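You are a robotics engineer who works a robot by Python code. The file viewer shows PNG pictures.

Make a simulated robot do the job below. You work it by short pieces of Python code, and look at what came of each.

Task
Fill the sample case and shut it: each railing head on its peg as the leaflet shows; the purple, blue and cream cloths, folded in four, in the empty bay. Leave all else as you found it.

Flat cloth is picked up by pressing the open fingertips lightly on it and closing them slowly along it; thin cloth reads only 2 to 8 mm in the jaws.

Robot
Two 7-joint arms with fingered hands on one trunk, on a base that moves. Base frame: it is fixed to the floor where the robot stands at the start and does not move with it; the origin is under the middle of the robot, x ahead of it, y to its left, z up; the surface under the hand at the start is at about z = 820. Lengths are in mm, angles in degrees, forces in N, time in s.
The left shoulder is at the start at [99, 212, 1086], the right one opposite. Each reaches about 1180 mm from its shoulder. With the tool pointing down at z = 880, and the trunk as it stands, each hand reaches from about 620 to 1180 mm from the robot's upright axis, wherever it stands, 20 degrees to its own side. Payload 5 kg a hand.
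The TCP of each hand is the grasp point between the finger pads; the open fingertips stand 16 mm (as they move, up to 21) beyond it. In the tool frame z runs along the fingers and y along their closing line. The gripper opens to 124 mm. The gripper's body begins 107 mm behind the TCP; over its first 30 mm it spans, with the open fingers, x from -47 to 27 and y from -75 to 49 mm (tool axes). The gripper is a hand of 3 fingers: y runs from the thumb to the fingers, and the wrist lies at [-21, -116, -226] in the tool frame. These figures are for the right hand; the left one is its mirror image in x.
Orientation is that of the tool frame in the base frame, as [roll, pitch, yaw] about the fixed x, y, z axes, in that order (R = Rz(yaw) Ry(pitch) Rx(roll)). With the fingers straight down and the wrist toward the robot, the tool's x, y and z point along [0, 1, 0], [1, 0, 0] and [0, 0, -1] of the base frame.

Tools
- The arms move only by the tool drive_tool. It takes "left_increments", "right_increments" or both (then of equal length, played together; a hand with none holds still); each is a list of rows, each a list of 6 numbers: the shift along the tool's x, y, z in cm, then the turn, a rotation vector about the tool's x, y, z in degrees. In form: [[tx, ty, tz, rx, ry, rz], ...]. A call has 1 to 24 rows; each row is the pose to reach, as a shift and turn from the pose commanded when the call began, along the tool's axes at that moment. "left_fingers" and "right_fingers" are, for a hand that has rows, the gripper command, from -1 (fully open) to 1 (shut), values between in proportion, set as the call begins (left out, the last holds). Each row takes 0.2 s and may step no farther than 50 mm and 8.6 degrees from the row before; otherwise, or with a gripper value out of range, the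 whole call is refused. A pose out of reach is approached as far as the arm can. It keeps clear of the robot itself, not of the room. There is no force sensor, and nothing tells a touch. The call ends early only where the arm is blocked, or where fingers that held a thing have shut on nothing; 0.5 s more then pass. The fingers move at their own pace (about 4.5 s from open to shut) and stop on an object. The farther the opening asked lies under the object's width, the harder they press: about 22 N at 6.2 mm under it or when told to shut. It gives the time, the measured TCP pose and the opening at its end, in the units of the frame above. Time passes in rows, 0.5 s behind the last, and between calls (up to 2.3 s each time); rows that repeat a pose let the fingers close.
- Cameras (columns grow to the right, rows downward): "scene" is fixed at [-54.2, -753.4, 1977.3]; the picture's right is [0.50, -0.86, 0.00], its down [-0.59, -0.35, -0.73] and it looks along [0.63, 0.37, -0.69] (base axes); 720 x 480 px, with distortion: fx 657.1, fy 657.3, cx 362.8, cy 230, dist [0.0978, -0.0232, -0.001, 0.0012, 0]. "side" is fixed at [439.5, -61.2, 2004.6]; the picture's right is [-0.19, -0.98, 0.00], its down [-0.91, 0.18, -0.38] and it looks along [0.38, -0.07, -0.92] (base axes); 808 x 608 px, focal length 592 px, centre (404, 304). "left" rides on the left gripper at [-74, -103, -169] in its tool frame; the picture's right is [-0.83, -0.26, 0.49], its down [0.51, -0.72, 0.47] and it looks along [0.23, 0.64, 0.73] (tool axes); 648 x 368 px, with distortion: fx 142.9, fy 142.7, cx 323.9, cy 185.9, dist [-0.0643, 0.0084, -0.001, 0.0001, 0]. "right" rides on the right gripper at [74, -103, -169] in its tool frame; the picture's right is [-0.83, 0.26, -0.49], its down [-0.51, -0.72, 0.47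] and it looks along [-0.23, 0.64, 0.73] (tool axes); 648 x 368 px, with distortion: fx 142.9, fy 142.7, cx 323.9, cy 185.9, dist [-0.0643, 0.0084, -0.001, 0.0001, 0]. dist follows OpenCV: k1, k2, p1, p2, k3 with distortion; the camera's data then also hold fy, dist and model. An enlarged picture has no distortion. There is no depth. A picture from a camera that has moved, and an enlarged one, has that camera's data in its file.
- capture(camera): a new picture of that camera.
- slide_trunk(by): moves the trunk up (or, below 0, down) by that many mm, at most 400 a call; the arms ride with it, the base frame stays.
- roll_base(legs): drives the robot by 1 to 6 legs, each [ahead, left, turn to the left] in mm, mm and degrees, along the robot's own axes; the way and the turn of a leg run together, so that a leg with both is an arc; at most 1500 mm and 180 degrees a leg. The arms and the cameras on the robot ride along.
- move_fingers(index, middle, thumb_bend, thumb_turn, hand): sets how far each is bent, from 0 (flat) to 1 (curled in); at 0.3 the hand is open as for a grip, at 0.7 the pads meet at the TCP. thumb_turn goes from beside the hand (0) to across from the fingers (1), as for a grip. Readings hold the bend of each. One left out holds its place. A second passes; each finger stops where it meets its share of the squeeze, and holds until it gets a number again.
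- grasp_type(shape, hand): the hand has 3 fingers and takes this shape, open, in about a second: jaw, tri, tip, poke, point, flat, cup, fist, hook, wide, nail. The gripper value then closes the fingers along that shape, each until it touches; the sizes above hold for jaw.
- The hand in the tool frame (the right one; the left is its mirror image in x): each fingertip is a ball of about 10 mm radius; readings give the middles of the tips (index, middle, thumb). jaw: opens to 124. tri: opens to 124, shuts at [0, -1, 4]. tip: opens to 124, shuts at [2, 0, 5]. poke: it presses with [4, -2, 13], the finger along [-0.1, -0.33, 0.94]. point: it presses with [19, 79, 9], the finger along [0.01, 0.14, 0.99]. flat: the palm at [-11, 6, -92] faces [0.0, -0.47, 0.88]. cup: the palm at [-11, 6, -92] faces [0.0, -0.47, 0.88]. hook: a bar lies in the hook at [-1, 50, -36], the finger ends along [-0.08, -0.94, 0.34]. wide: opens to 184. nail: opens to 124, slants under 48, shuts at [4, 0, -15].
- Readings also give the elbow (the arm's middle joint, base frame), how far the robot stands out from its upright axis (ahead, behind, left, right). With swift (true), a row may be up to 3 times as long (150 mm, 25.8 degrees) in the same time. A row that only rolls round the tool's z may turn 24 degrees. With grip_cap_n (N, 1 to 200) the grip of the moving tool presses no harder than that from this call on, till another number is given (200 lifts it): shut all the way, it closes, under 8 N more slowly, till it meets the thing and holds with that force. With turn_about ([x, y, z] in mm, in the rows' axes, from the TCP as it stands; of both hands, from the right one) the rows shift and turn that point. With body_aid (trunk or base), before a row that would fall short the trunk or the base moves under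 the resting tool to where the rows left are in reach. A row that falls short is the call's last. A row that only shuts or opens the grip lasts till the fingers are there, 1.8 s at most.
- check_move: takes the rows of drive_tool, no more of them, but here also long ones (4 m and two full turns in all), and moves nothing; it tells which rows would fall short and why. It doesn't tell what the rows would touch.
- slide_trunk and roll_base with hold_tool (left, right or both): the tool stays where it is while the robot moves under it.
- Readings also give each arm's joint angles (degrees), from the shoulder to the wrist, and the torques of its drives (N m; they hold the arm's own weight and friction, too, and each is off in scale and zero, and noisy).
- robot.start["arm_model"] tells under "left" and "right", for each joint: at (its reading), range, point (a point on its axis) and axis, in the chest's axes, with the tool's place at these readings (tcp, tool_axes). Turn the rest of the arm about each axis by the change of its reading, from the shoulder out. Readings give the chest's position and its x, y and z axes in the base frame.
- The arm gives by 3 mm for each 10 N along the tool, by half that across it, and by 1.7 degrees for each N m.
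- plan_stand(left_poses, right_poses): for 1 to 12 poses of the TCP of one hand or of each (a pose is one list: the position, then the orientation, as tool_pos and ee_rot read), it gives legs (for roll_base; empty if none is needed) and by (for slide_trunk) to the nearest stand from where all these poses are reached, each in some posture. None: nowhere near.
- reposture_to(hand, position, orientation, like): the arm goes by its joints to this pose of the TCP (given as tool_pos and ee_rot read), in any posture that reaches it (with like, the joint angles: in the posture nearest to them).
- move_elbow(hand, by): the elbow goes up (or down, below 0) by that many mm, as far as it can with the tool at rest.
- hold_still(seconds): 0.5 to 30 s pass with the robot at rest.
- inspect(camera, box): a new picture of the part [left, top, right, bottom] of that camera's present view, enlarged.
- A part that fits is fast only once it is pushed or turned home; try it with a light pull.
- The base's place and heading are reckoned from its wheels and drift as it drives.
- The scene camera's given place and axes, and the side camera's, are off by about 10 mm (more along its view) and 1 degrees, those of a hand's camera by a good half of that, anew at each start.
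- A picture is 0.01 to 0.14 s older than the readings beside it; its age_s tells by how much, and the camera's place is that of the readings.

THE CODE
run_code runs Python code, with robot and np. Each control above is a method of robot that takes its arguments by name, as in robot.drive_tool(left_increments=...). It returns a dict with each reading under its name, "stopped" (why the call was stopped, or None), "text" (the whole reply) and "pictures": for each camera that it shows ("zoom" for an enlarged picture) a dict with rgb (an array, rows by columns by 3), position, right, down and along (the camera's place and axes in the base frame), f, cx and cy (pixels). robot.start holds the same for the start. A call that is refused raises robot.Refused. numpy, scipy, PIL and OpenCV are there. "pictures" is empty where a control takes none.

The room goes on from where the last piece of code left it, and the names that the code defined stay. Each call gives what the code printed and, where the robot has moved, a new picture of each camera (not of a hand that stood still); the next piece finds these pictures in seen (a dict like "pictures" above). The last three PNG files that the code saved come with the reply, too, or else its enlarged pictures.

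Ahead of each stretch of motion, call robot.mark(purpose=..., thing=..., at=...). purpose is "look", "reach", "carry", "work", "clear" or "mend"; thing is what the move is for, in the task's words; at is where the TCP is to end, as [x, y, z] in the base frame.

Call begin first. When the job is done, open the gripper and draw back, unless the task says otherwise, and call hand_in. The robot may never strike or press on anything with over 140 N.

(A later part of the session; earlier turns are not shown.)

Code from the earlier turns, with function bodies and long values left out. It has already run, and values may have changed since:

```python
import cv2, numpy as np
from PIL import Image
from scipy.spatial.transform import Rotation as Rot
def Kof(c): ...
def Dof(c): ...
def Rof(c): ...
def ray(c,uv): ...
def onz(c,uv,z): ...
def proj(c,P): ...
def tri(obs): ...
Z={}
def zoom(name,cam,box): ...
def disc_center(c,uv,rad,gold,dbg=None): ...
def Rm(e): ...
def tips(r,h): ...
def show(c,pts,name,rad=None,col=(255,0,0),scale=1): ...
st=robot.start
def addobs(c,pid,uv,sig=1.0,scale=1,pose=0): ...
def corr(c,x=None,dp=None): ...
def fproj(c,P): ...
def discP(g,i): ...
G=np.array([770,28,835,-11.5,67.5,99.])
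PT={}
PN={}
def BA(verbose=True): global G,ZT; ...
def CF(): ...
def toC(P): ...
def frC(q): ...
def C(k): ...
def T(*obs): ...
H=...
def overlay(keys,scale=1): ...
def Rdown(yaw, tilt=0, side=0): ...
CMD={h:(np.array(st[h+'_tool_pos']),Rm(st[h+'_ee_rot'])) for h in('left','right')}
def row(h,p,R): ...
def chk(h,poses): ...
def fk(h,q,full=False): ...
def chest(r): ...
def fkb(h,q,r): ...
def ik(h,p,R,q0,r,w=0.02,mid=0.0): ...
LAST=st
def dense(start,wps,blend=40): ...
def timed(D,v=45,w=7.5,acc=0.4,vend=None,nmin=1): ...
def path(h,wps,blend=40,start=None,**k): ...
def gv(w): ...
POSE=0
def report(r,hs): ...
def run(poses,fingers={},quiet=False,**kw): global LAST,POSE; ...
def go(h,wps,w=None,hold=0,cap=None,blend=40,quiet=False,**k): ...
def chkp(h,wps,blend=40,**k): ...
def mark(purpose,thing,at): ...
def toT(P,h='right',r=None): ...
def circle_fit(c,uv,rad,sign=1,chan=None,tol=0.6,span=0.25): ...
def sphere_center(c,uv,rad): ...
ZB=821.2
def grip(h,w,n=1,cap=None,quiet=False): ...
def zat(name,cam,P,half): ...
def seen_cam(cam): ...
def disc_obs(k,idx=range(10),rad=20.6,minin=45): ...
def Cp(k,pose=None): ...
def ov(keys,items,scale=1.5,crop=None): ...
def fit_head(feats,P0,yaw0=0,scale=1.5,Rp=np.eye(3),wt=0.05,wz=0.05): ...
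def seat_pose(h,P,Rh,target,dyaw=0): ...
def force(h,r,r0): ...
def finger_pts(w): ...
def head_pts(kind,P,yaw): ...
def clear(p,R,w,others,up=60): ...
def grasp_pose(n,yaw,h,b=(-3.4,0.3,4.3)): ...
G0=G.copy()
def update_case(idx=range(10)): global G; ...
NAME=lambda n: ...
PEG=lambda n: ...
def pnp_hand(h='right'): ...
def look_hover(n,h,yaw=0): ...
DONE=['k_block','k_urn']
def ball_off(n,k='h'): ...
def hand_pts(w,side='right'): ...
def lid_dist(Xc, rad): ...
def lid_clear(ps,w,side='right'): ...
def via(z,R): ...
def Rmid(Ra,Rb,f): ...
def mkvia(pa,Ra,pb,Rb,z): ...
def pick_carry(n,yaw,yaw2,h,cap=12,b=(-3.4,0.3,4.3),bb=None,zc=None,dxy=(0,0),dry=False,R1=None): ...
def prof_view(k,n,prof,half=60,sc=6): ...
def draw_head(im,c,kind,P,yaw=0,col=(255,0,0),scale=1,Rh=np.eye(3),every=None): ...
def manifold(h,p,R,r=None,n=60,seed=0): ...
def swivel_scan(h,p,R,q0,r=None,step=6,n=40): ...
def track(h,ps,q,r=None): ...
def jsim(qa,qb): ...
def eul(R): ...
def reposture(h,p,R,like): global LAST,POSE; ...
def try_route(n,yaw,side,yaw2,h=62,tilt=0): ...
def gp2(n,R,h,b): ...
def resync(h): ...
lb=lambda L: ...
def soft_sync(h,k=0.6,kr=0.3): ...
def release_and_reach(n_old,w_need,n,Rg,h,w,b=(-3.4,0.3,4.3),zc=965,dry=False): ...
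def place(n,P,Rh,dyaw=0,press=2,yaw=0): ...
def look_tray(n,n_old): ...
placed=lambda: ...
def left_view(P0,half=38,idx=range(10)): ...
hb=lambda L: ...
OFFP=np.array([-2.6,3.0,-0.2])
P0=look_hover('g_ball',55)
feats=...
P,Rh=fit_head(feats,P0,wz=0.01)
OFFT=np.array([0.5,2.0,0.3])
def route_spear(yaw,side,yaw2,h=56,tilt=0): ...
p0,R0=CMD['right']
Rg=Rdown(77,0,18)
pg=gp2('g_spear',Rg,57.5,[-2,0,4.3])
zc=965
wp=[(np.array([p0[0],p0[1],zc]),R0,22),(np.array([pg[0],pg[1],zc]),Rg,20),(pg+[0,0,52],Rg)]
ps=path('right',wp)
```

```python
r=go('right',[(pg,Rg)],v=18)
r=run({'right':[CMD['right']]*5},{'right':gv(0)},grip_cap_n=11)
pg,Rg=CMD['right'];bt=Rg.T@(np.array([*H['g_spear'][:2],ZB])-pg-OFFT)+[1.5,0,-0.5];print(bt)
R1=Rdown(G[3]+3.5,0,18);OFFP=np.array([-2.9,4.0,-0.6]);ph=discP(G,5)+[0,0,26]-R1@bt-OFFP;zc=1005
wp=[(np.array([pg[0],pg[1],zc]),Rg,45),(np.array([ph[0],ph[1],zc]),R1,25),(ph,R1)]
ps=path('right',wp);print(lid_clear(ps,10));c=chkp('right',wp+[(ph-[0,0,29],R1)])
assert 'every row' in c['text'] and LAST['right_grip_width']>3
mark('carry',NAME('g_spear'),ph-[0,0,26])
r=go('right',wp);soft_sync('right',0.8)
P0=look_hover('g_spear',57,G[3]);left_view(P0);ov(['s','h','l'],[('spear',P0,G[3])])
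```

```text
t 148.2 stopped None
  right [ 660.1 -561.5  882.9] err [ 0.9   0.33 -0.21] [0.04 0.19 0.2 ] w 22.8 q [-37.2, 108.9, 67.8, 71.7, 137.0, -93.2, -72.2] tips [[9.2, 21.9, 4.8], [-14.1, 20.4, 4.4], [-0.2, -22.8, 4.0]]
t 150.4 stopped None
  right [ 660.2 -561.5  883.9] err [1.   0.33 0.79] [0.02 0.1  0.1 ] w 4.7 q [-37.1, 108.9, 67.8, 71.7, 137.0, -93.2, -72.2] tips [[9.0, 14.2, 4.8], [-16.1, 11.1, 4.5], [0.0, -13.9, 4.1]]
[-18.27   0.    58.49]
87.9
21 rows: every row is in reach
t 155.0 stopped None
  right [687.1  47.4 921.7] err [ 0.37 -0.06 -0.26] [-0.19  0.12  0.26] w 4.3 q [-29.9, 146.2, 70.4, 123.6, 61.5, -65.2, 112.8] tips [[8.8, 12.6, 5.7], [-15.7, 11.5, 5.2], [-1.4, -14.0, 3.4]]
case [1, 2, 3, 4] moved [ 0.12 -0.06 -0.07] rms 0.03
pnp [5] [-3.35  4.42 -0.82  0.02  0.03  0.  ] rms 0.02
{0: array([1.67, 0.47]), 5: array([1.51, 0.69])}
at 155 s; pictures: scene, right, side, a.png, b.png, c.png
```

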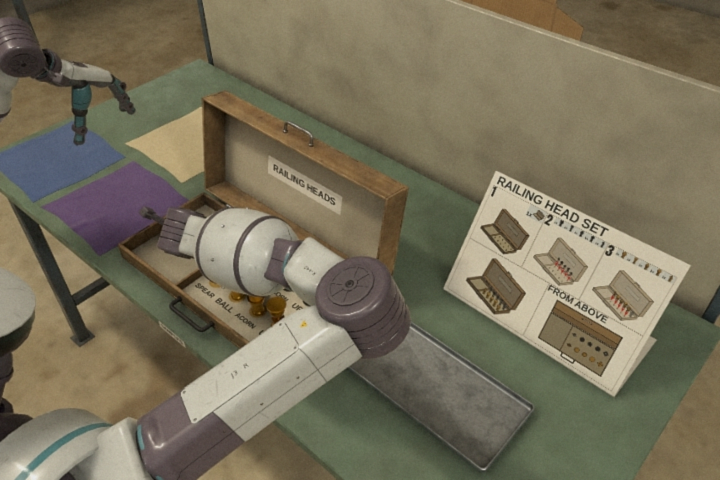

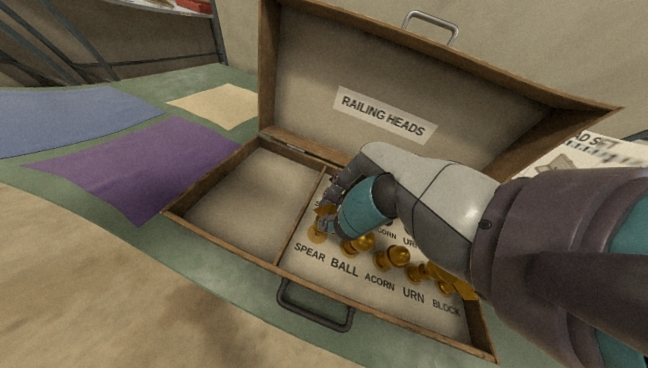

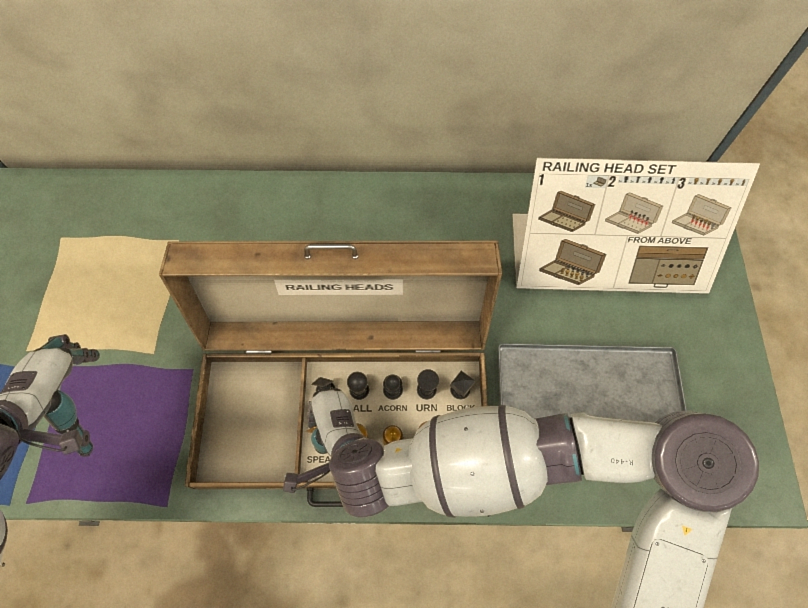

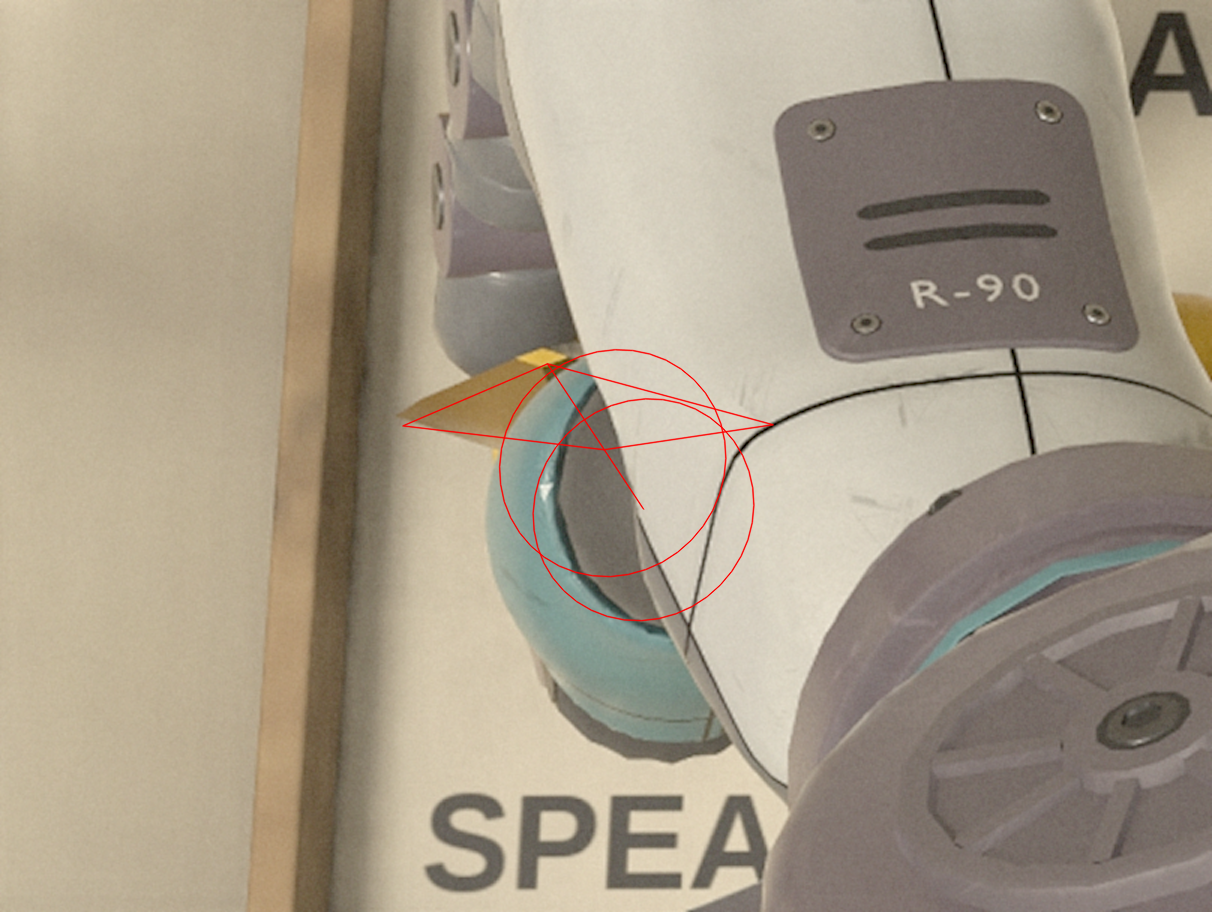

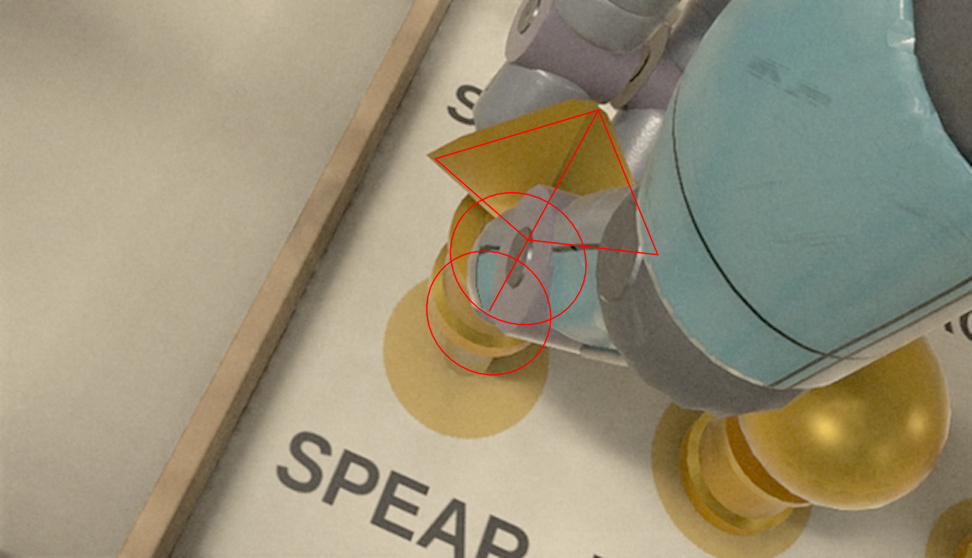

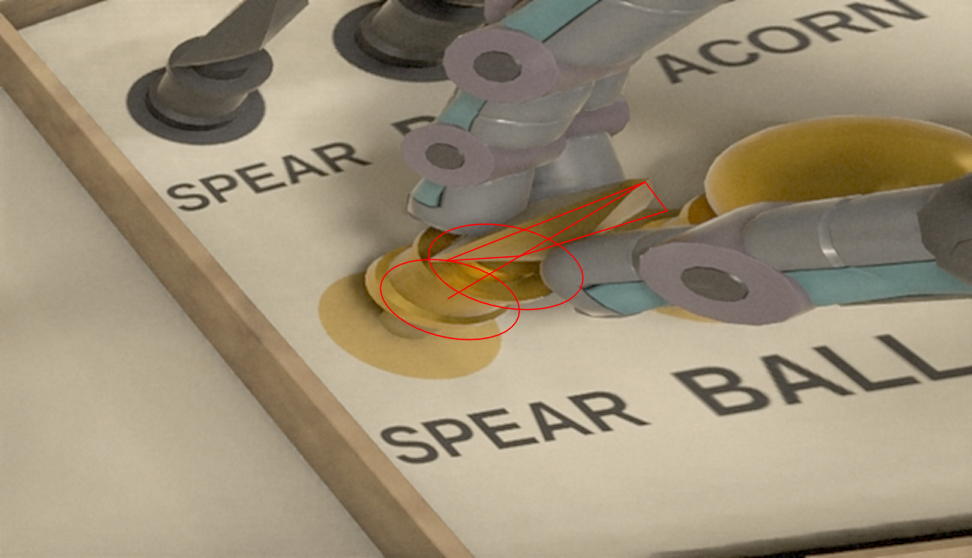

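```python
feats=[('s','pt',(0,22.5,53),(397,416)),('s','pt',(0,0,89.5),(541,357)),
('h','ring',(0,14),[(432,285),(437,320),(460,347),(490,357),(522,350)]),('h','ring',(30,14),[(450,235),(458,205)]),('h','pt',(0,22.5,53),(427,155)),('h','pt',(0,0,92),(583,102)),
('l','ring',(0,14),[(365,280),(378,305),(410,322),(455,330),(495,320)]),('l','ring',(30,14),[(413,250),(420,232)]),('l','pt',(0,22.5,53),(435,261)),('l','pt',(0,0,90),(640,180))]
P,Rh=fit_head(feats,P0,G[3],wz=0.01)
ov(['l','h'],[('spear',P,0,Rh)])
ps,Rs=seat_pose('right',P,Rh,discP(G,5));chkp('right',[(ps+[0,0,23],Rs,2),(ps+[0,0,-2],Rs)],v=8,w=4);
```

```text
base [688.35  52.42 859.49] rel [ 4.29  0.19 -0.61] tilt [-0.88 -2.53] yaw -8.8 rms 0.68 sd [0.11 0.13 0.19 0.12 0.11 0.42]
6 rows: every row is in reach
at 155 s; pictures: scene, side, a.png, b.png
```

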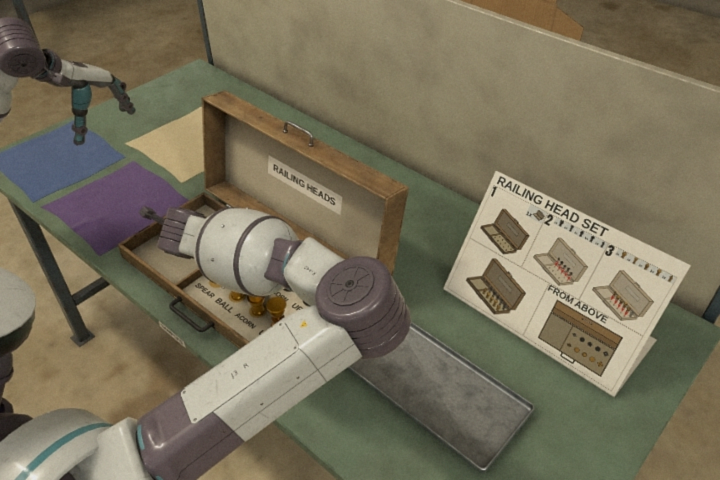

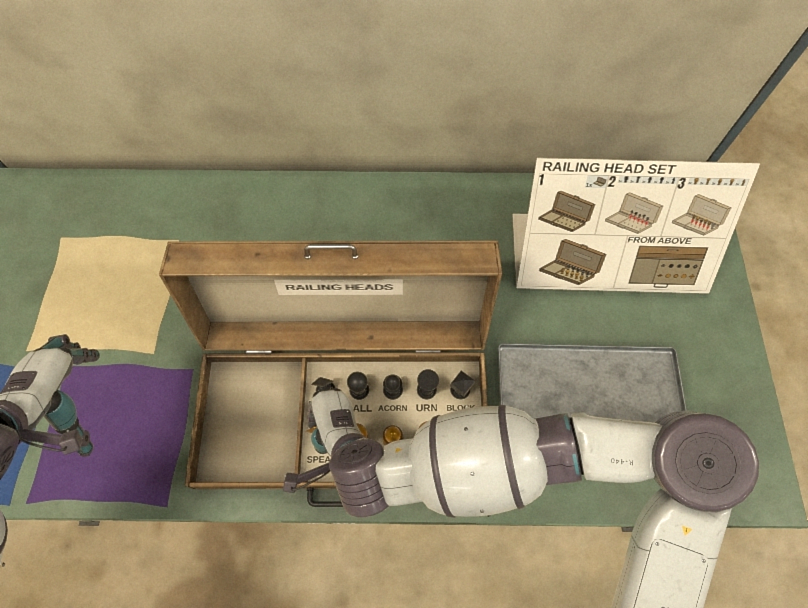

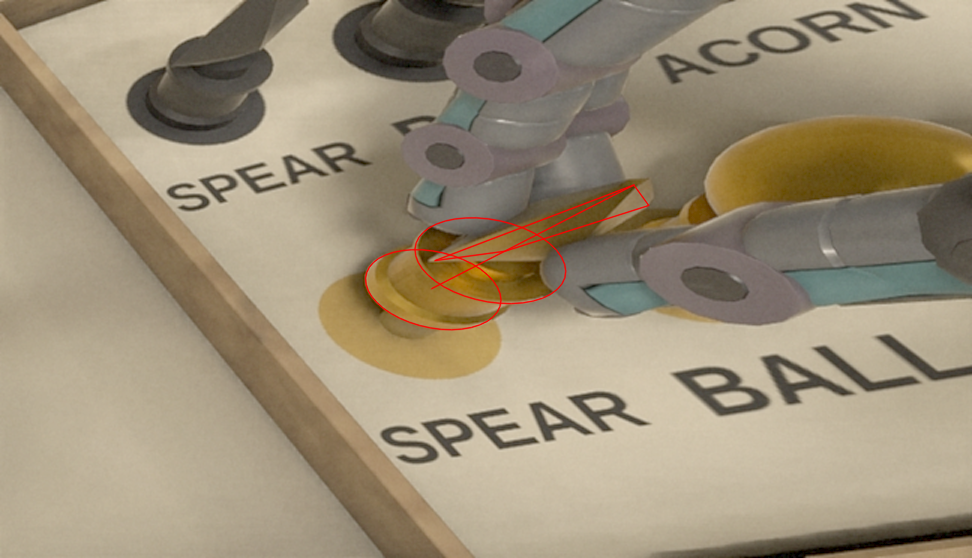

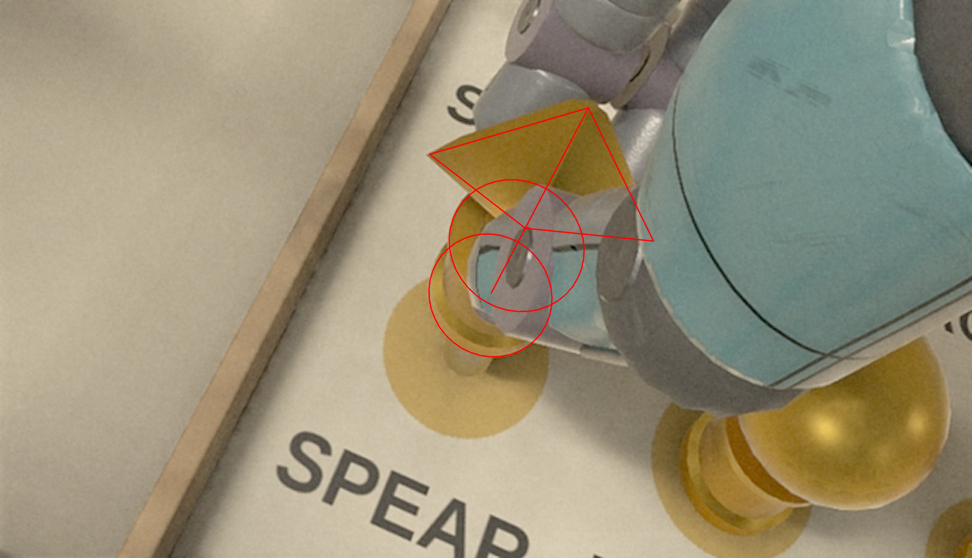

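```python
r=place('g_spear',P+[0,-0.3,0],Rh,yaw=G[3])
left_view(discP(G,5));ov(['h','l'],[('spear',discP(G,5),G[3])])
```

```text
in-hand base [-17.94   4.63  58.71]
t 156.9 stopped None
  right [685.7  46.6 895.5] err [0.22 0.04 1.22] [ 0.01 -0.09  0.2 ] w 5.6 q [-31.7, 146.0, 69.2, 123.1, 61.1, -63.2, 113.3] tips [[8.8, 12.6, 5.7], [-15.7, 12.5, 3.1], [-1.4, -14.0, 3.4]]
force [ 1.19 -0.04  0.05]
{0: array([1.86, 0.46]), 5: array([1.78, 0.57])}
at 157 s; pictures: scene, right, side, a.png, b.png
```

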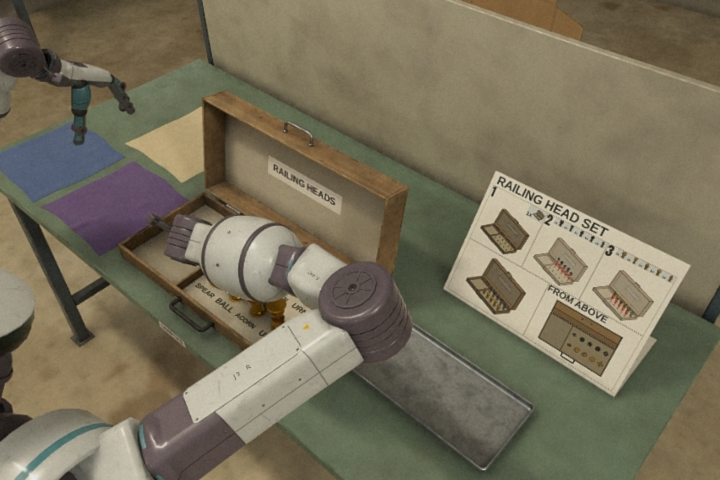

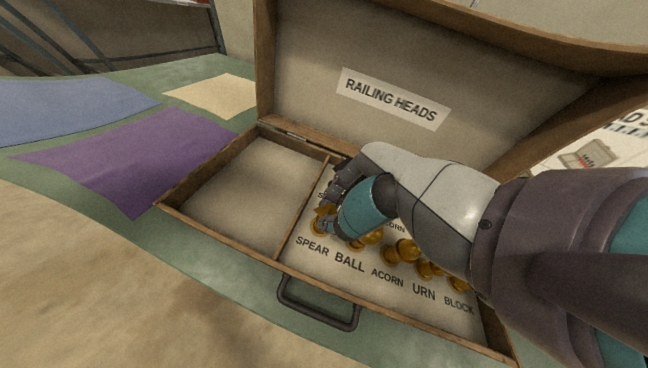

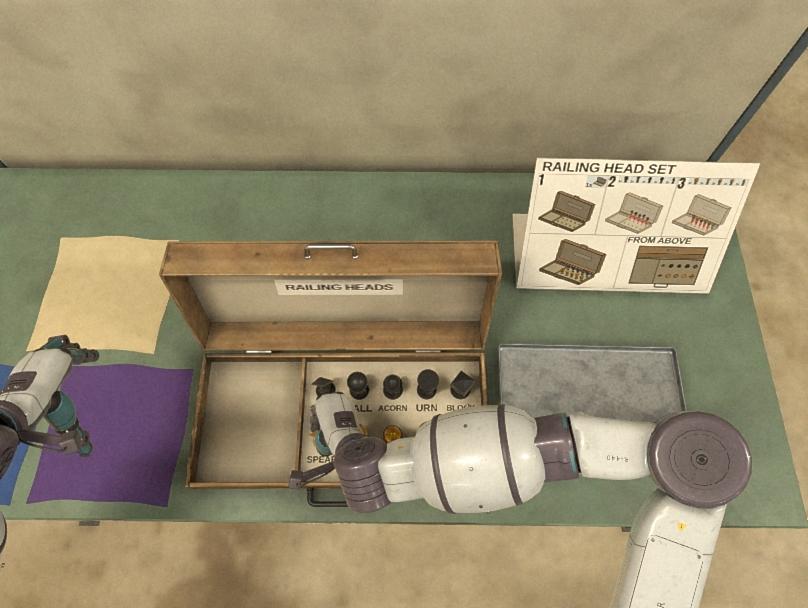

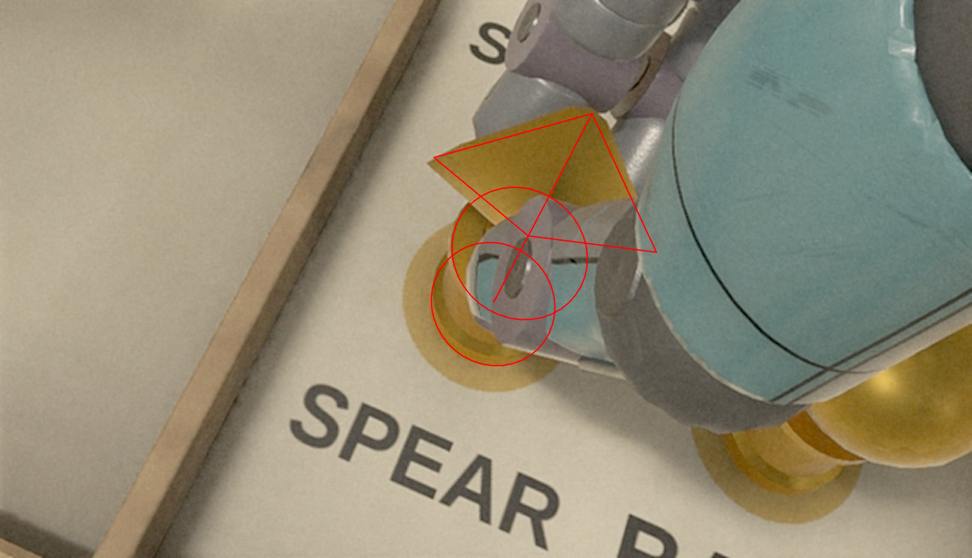

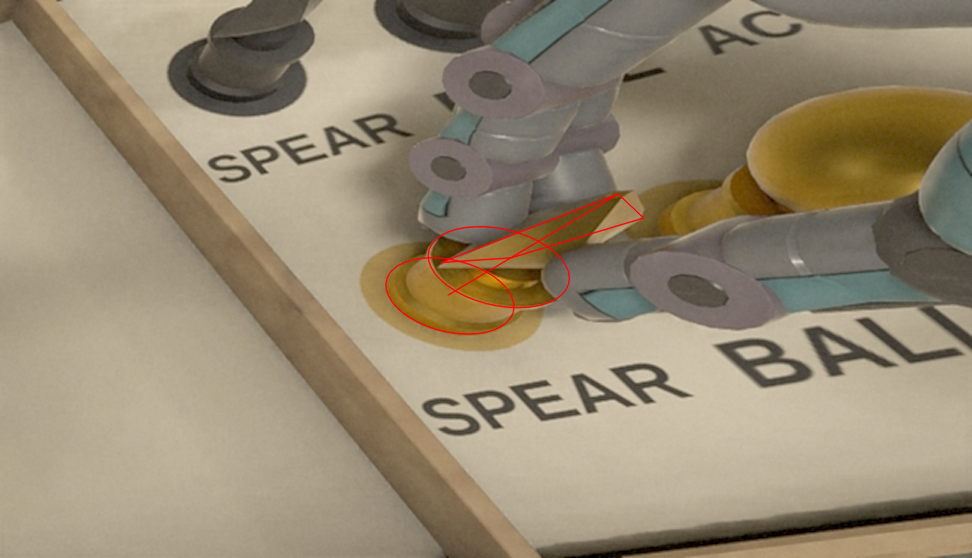

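```python
DONE.append('g_spear')
def toW(P): # table frame (fixed): X depth, Y left
    a=np.radians(G0[3]);d=np.array(P,float)-[G0[0],G0[1],0];return np.array([d[0]*np.cos(a)+d[1]*np.sin(a),-d[0]*np.sin(a)+d[1]*np.cos(a),d[2]])
def frW(q):
    a=np.radians(G0[3]);return np.array([G0[0]+q[0]*np.cos(a)-q[1]*np.sin(a),G0[1]+q[0]*np.sin(a)+q[1]*np.cos(a),q[2]])
YW=G0[3]
for k in PT:
    if k[0] in 'pbc': print(k,toW(PT[k]))
print('robot',toW([1,-2.3,0]),'bay',[toW(frC(q)) for q in [(-184,48,829),(61,48,829),(61,241,829),(-184,241,829)]])
print('table FL',toW(onz(corr(Z['l_cloth'],None,PN['left',0]),(303/2,674/2),819)),toW(onz(C('sd_cloth'),(400,592),819)))
def fake(Xr,Yr,head=0):
    p=frW([Xr,Yr,0]);Q=Rot.from_euler('z',YW+head,degrees=True).as_matrix()
    return {'chest position':p+Q@[82,2,1097.5],'chest axes':(Q@np.array(st['chest axes']).T).T}
qn=np.array([120,55,-55,104,60,-90,40.])
def test(fr,items):
    for h,X,Y,z,yaw,tilt in items:
        q,e=ik(h,frW([X,Y,z]),Rdown(YW+yaw,tilt),qn*[1,1,1,1,1,1,1 if abs(yaw)<45 else -1],fr,w=0.01,mid=3);print('  ',h,X,Y,z,yaw,q.round(),round(e,1),'elbow',toW(fkb(h,q,fr)[2][3]).round())
items=[('right',-88,325,835,0,0),('left',-88,525,835,0,0),('right',-88,626,835,0,0),('left',-88,826,835,0,0),('right',-88,626,980,0,0),('right',218,407,835,0,0),('left',218,607,835,0,0),
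('right',-15,425,835,90,0),('left',-105,425,835,-90,0),('right',-105,425,835,90,0),('left',-15,425,835,-90,0),('right',-15,110,855,90,0),('left',-105,110,855,-90,0),('right',-105,110,855,90,0),('left',-15,110,855,-90,0),('right',-15,220,1000,90,0),('left',-105,220,1000,-90,0)]
for Yr in (450,):
    print(Yr);test(fake(-760,Yr),items)
```

```text
bBL [ 49.53 858.89 820.03]
bBR [ 46.54 588.75 820.03]
bFL [-222.88  867.05  820.03]
bFR [-226.49  595.48  820.1 ]
cBL [358.19 639.79 819.9 ]
cBR [351.35 367.4  820.03]
cFL [ 82.98 647.54 820.06]
cFR [ 80.08 375.5  820.1 ]
pBL [ 49.96 555.48 820.03]
pBR [ 46.28 288.02 820.03]
pFL [-223.46  566.68  819.83]
pFR [-226.27  295.65  820.14]
robot [-757.43 -186.4     0.  ] bay [array([-183.71,   52.24,  829.  ]), array([ 61.27,  55.59, 829.  ]), array([ 58.63, 248.57, 829.  ]), array([-186.34,  245.22,  829.  ])]
table FL [-248.57  881.96  819.  ] [-252.14  222.5   819.  ]
450
   right -88 325 835 0 [115.  52. -81. 129.  49. -85.  76.] 0.0 elbow [-345. -115. 1030.]
   left -88 525 835 0 [119.  45. -85. 127.  49. -87.  82.] 0.0 elbow [-302.  978. 1042.]
   right -88 626 835 0 [127.  14. -94. 110.  53. -91.  98.] 0.0 elbow [-188.  163. 1093.]
   left -88 826 835 0 [ 96.  79. -60. 124.  58. -67.  49.] 0.0 elbow [-547. 1127. 1039.]
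   right -88 626 980 0 [140.  14. -89. 108.  67. -93.  94.] 0.0 elbow [-202.  162. 1196.]
   right 218 407 835 0 [114.  23. -73.  74.  48. -74.  50.] 0.0 elbow [-216.   83. 1002.]
   left 218 607 835 0 [112.  32. -69.  77.  51. -72.  43.] 0.0 elbow [-249.  890.  995.]
   right -15 425 835 90 [107.  37. -66.  96.  97. -73. -37.] 0.0 elbow [-276.  -19.  966.]
   left -105 425 835 -90 [106.  37. -68. 109.  92. -70. -23.] 0.0 elbow [-280.  925.  960.]
   right -105 425 835 90 [105.  43. -66. 111.  95. -71. -28.] 0.0 elbow [-308.  -60.  963.]
   left -15 425 835 -90 [108.  32. -67.  94.  95. -73. -33.] 0.0 elbow [-254.  886.  963.]
   right -15 110 855 90 [106.  60. -61.  88. 113. -84. -64.] 0.0 elbow [-404. -157. 1008.]
   left -105 110 855 -90 [114.   2. -76.  85.  83. -66. -10.] 0.0 elbow [-191.  647.  995.]
   right -105 110 855 90 [ 99.  69. -57. 103. 114. -80. -60.] 0.0 elbow [-478. -197. 1014.]
   left -15 110 855 -90 [115.  -2. -74.  69.  88. -67. -24.] 0.0 elbow [-191.  615. 1006.]
   right -15 220 1000 90 [119.  52. -62.  91. 114. -88. -48.] 0.0 elbow [-342. -116. 1063.]
   left -105 220 1000 -90 [123.  13. -68.  94.  94. -74.  -9.] 0.0 elbow [-188.  737. 1069.]
at 157 s; pictures: none, as the robot has not moved
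```

```python
def jpath(qa,qb):
    P=np.array([fkb('right',qa+(qb-qa)*f,LAST)[0] for f in np.linspace(0,1,21)]);dv=P[-1]-P[0]
    t=np.clip((P-P[0])@dv/(dv@dv+1e-9),0,1);return np.linalg.norm(P-P[0]-np.outer(t,dv),axis=1).max().round(),(min(P[0,2],P[-1,2])-P[:,2].min()).round(),toC(P[np.argmax([toC(p)[0] for p in P])]).round()
p0,R0=CMD['right'];qc=np.array(LAST['right_joint angles'])
for A in [(640,-420,1070),(620,-480,1070),(600,-540,1070)]:
    qa=track('right',path('right',[(p0+[0,0,80],R0,30),(np.array(A,float),Rdown(10))]),qc)[-1][0];print(A,qa.round(),fkb('right',qa,LAST)[2][3].round())
    for B in [(640,-420,1070),(680,-340,1070),(660,-400,1010)]:
        for q1 in (100,120,140):
            qb,e=ik('right',np.array(B,float),Rdown(0),np.array([q1,68,-60-(q1-120)*1.4,112,75,-90,35.]),LAST,w=0.02);print('    ',B,qb.round(),round(e,1),jpath(qa,qb))
```

```text
(640, -420, 1070) [-11.  98.  73. 117.  90. -76.  26.] [ 178. -682. 1139.]
     (640, -420, 1070) [100.  76. -30. 119.  78. -94.  36.] 0.0 (np.float64(87.0), np.float64(21.0), array([ -54., -472., 1070.]))
     (640, -420, 1070) [122.  81. -56. 119.  81. -87.  37.] 0.0 (np.float64(73.0), np.float64(19.0), array([ -54., -472., 1070.]))
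     (640, -420, 1070) [145.  82. -81. 119.  83. -83.  38.] 0.0 (np.float64(68.0), np.float64(22.0), array([ -54., -472., 1070.]))
     (680, -340, 1070) [ 107.   63.  -36.  119.   70. -101.   42.] 0.0 (np.float64(103.0), np.float64(53.0), array([ -30., -386., 1070.]))
     (680, -340, 1070) [123.  69. -57. 119.  76. -92.  45.] 0.0 (np.float64(82.0), np.float64(45.0), array([ -30., -386., 1070.]))
     (680, -340, 1070) [144.  72. -82. 119.  80. -84.  47.] 0.0 (np.float64(69.0), np.float64(45.0), array([ -30., -386., 1070.]))
     (660, -400, 1010) [ 95.  75. -33. 121.  73. -88.  38.] 0.0 (np.float64(88.0), np.float64(7.0), array([ -39., -449., 1010.]))
     (660, -400, 1010) [117.  80. -59. 121.  76. -81.  40.] 0.0 (np.float64(75.0), np.float64(5.0), array([ -39., -449., 1010.]))
     (660, -400, 1010) [141.  81. -85. 121.  78. -77.  41.] 0.0 (np.float64(70.0), np.float64(6.0), array([ -39., -449., 1010.]))
(620, -480, 1070) [-10.  92.  74. 115.  92. -79.  18.] [ 144. -689. 1110.]
     (640, -420, 1070) [100.  76. -30. 119.  78. -94.  36.] 0.0 (np.float64(40.0), np.float64(25.0), array([ -54., -472., 1070.]))
     (640, -420, 1070) [122.  81. -56. 119.  81. -87.  37.] 0.0 (np.float64(25.0), np.float64(22.0), array([ -54., -472., 1070.]))
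     (640, -420, 1070) [145.  82. -81. 119.  83. -83.  38.] 0.0 (np.float64(23.0), np.float64(23.0), array([ -54., -472., 1070.]))
     (680, -340, 1070) [ 107.   63.  -36.  119.   70. -101.   42.] 0.0 (np.float64(65.0), np.float64(58.0), array([ -30., -386., 1070.]))
     (680, -340, 1070) [123.  69. -57. 119.  76. -92.  45.] 0.0 (np.float64(49.0), np.float64(49.0), array([ -30., -386., 1070.]))
     (680, -340, 1070) [144.  72. -82. 119.  80. -84.  47.] 0.0 (np.float64(47.0), np.float64(47.0), array([ -30., -386., 1070.]))
     (660, -400, 1010) [ 95.  75. -33. 121.  73. -88.  38.] 0.0 (np.float64(55.0), np.float64(8.0), array([ -39., -449., 1010.]))
     (660, -400, 1010) [117.  80. -59. 121.  76. -81.  40.] 0.0 (np.float64(42.0), np.float64(5.0), array([ -39., -449., 1010.]))
     (660, -400, 1010) [141.  81. -85. 121.  78. -77.  41.] 0.0 (np.float64(37.0), np.float64(5.0), array([ -39., -449., 1010.]))
(600, -540, 1070) [-10.  87.  75. 112.  93. -81.  10.] [ 116. -691. 1085.]
     (640, -420, 1070) [100.  76. -30. 119.  78. -94.  36.] 0.0 (np.float64(29.0), np.float64(29.0), array([ -54., -472., 1070.]))
     (640, -420, 1070) [122.  81. -56. 119.  81. -87.  37.] 0.0 (np.float64(24.0), np.float64(24.0), array([ -54., -472., 1070.]))
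     (640, -420, 1070) [145.  82. -81. 119.  83. -83.  38.] 0.0 (np.float64(24.0), np.float64(24.0), array([ -54., -476., 1063.]))
     (680, -340, 1070) [ 107.   63.  -36.  119.   70. -101.   42.] 0.0 (np.float64(63.0), np.float64(63.0), array([ -30., -386., 1070.]))
     (680, -340, 1070) [123.  69. -57. 119.  76. -92.  45.] 0.0 (np.float64(52.0), np.float64(52.0), array([ -30., -386., 1070.]))
     (680, -340, 1070) [144.  72. -82. 119.  80. -84.  47.] 0.0 (np.float64(49.0), np.float64(49.0), array([ -30., -386., 1070.]))
     (660, -400, 1010) [ 95.  75. -33. 121.  73. -88.  38.] 0.0 (np.float64(42.0), np.float64(9.0), array([ -39., -449., 1010.]))
     (660, -400, 1010) [117.  80. -59. 121.  76. -81.  40.] 0.0 (np.float64(30.0), np.float64(4.0), array([ -39., -449., 1010.]))
     (660, -400, 1010) [141.  81. -85. 121.  78. -77.  41.] 0.0 (np.float64(25.0), np.float64(3.0), array([ -39., -449., 1010.]))
at 157 s; pictures: none, as the robot has not moved
```

```python
p0,R0=CMD['right'];A=frW([-115,-90,1040]);RA=Rdown(YW+8)
wp=[(p0+[0,0,85],R0,30),(A,RA)];c=chkp('right',wp);assert 'every row' in c['text'];print(lid_clear(path('right',wp),55))
mark('clear',NAME('g_spear'),A)
ps=path('right',wp);r=run({'right':[CMD['right']]*4+ps},{'right':gv(56)});soft_sync('right')
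zoom('l','left',[450,100,648,250]);Image.fromarray(cv2.resize(Z['l']['rgb'],None,fx=1.6,fy=1.6,interpolation=cv2.INTER_CUBIC)).save('a.png')
zoom('h','right',[200,120,420,320]);Image.fromarray(cv2.resize(Z['h']['rgb'],None,fx=1.6,fy=1.6,interpolation=cv2.INTER_CUBIC)).save('b.png')
```

```text
7 rows: every row is in reach
112.4
t 161.2 stopped None
  right [ 649.8  -38.4 1040.4] err [ 0.17 -0.34  0.4 ] [ 0.19 -0.21 -0.11] w 54.0 q [-14.7, 142.4, 72.2, 124.2, 81.5, -77.6, 90.6] tips [[9.2, 37.1, 5.8], [-15.5, 38.4, 4.9], [-0.1, -39.4, 3.8]]
at 161 s; pictures: scene, right, side, a.png, b.png
```

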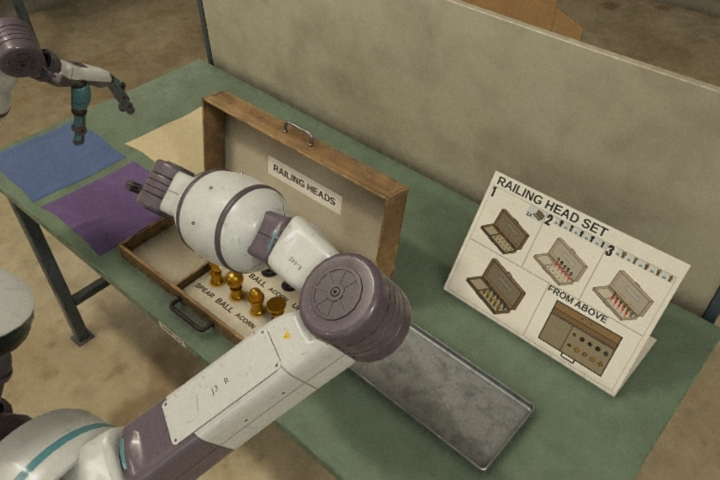

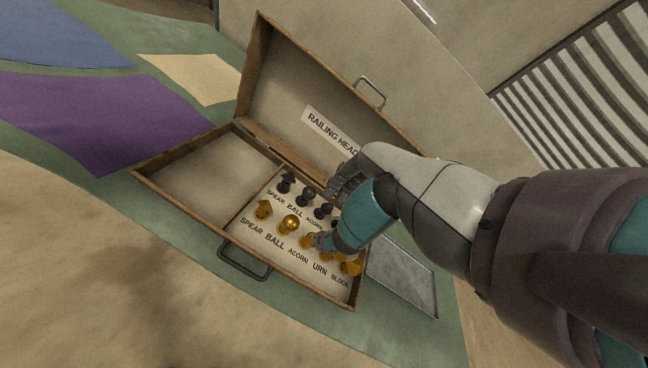

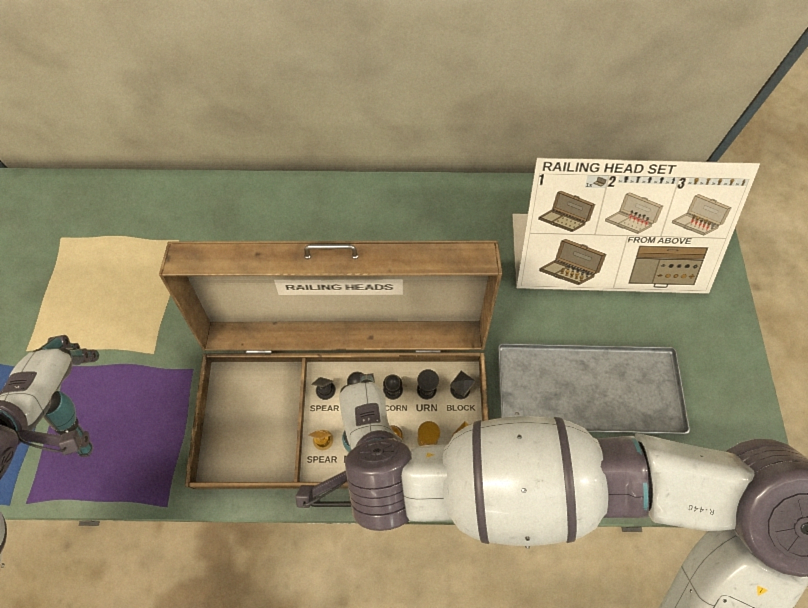

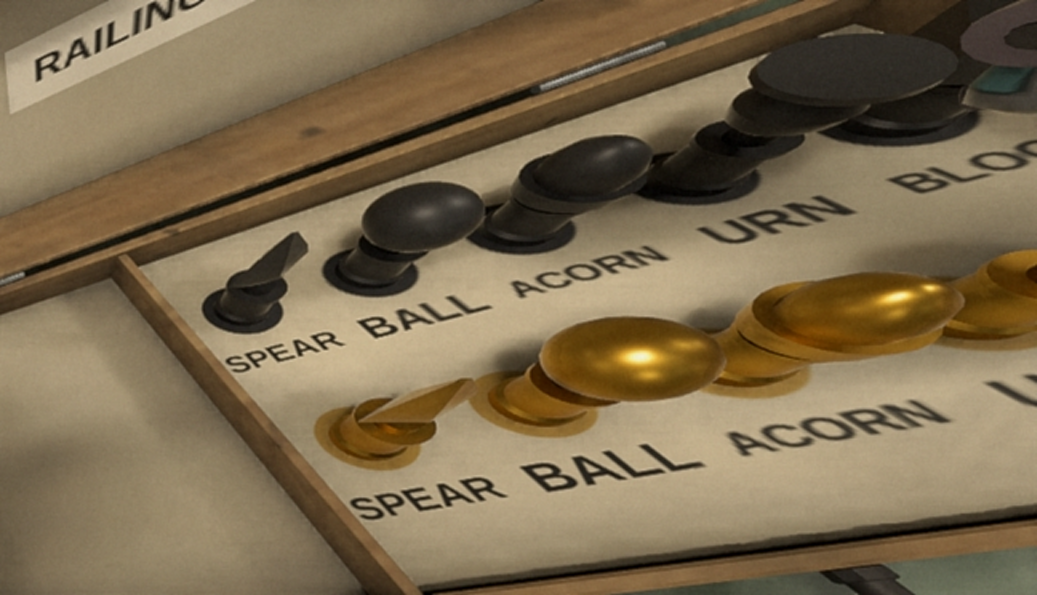

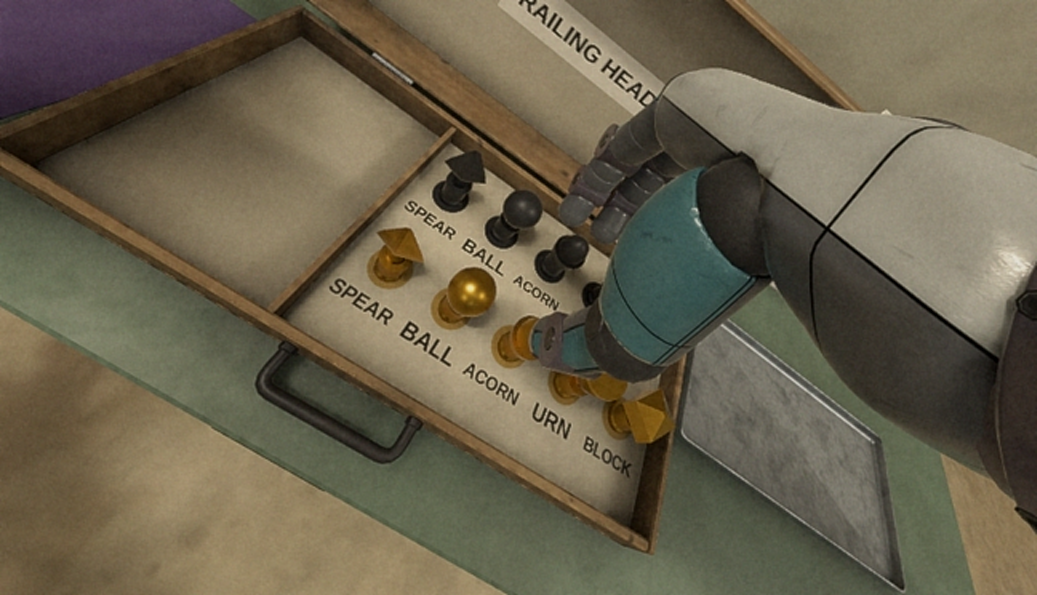

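```python
d_=frW([-760,450,0])[:2]-np.array(LAST['robot x, y, heading'][:2]);th=np.radians(YW)
leg=np.array([[np.cos(th/2),np.sin(th/2)],[-np.sin(th/2),np.cos(th/2)]])@d_/(np.sin(th/2)/(th/2));print(d_,leg)
mark('reach','purple cloth',frW([-88,330,835]))
r=robot.roll_base(legs=[[float(leg[0]),float(leg[1]),float(YW)]],hold_tool='right');LAST=r;POSE+=1
print(r['text']);resync('right');resync('left')
print(toW([*r['robot x, y, heading'][:2],0]),toW(r['right_tool_pos']),toW(r['left_tool_pos']))
```

```text
[126.42 623.72] [ 62.35 634.45]
t: 174.3
left_tool_pos: [938.1, 820.0, 1126.5]
left_ee_rot: [179.9, 0.0, 78.2]
left_grip_width: 123.8
left_shape: jaw
left_bend: [0.3, 0.3, 0.3, 0.97]
left_fingertips: [[-9.1, 70.9, 3.8], [16.2, 72.2, 5.2], [-0.7, -71.8, 2.0]]
left_joint angles: [120.5, 60.1, -47.3, 103.7, 71.3, -98.3, 34.7]
left_joint torques: [25.17, 2.25, 15.98, -1.19, -0.59, 1.02, 0.0]
left_elbow: [608.0, 1137.9, 1081.0]
right_tool_pos: [644.1, -51.5, 1040.0]
right_ee_rot: [179.9, 0.1, 85.7]
right_grip_width: 54.0
right_shape: jaw
right_bend: [0.52, 0.52, 0.53, 1.0]
right_fingertips: [[9.2, 37.1, 5.8], [-15.5, 38.4, 4.9], [-0.1, -39.4, 3.8]]
right_joint angles: [-5.8, 90.8, 64.6, 108.4, 90.0, -74.9, 12.3]
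right_joint torques: [20.19, 20.28, 15.32, -1.02, -0.21, 1.34, 0.06]
right_elbow: [116.0, -88.9, 1102.1]
trunk travel left (down, up): [-272.0, 292.0]
robot x, y, heading: [125.8, 614.4, -12.0]
stands out: [850.0, 300.0, 710.0, 760.0]
chest position: [207.6, 596.1, 1095.0]
chest axes: [[0.788, -0.1681, -0.5922], [0.2089, 0.9779, 0.0003], [0.5791, -0.1239, 0.8058]]
[-760.16  442.8     0.  ] [-117.7  -104.28 1040.  ] [  -6.36  808.71 1126.5 ]
at 174 s; pictures: scene, right, left, side
```

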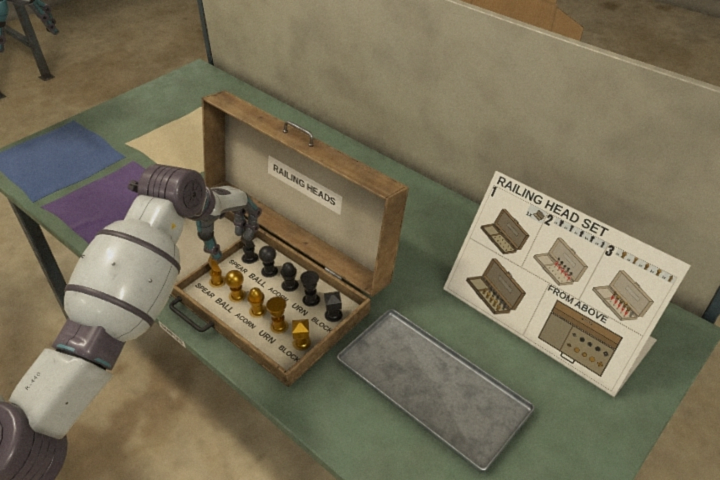

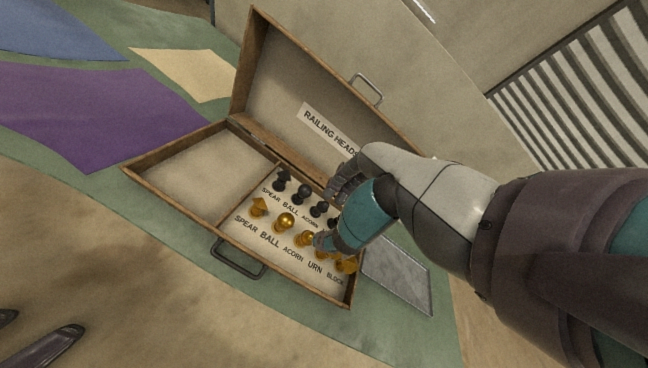

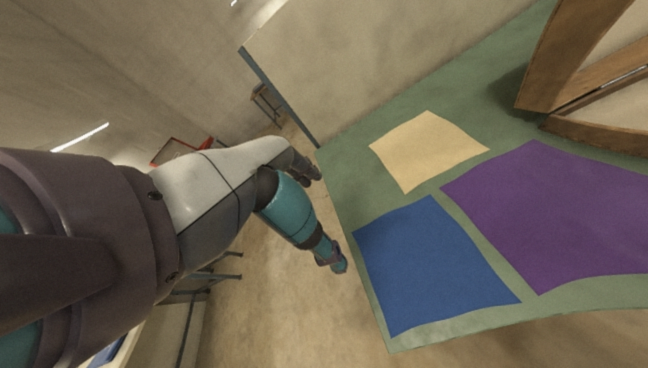

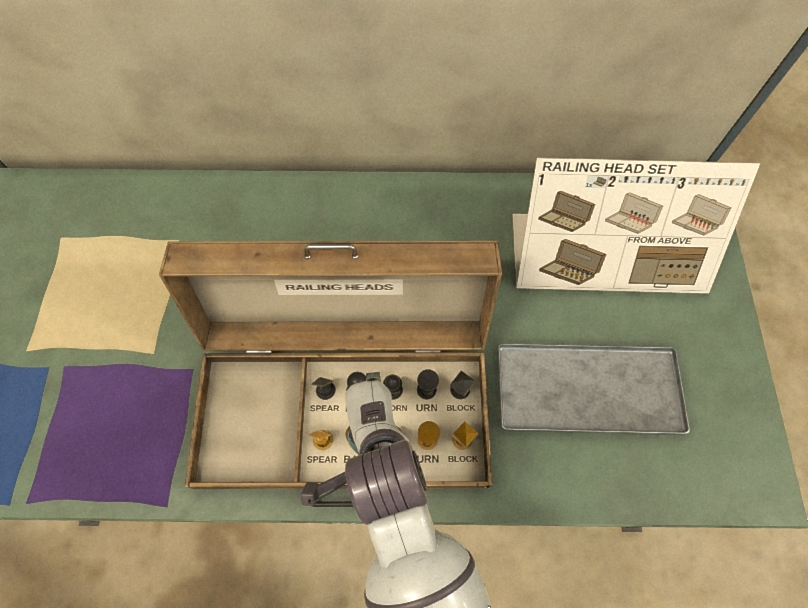

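```python
def corner_refine(c,uv,win=7):
    g=cv2.cvtColor(c['rgb'],cv2.COLOR_RGB2LAB).astype(np.float32);return g
zoom('lq','left',[340,100,570,350]);zoom('rq','right',[0,20,260,200])
for k,nm in(('lq','a.png'),('rq','b.png')):
    show(C(k),[PT[p] for p in PT if p[0] in 'pbc'],nm,scale=2)
qa=np.array(LAST['right_joint angles']);B=frW([-115,30,1015]);RB=Rdown(YW)
qb,e=ik('right',B,RB,np.array([120,79,-58,120,78,-84,39.]),LAST);print(qb.round(),e,jpath(qa,qb),toW(fkb('right',qb,LAST)[2][3]))
```

```text
[118.  82. -59. 122.  77. -81.  39.] 0.0005765285754955509 (np.float64(25.0), np.float64(10.0), array([-116.,   25., 1015.])) [-563.63 -239.92 1086.48]
at 174 s; pictures: a.png, b.png
```

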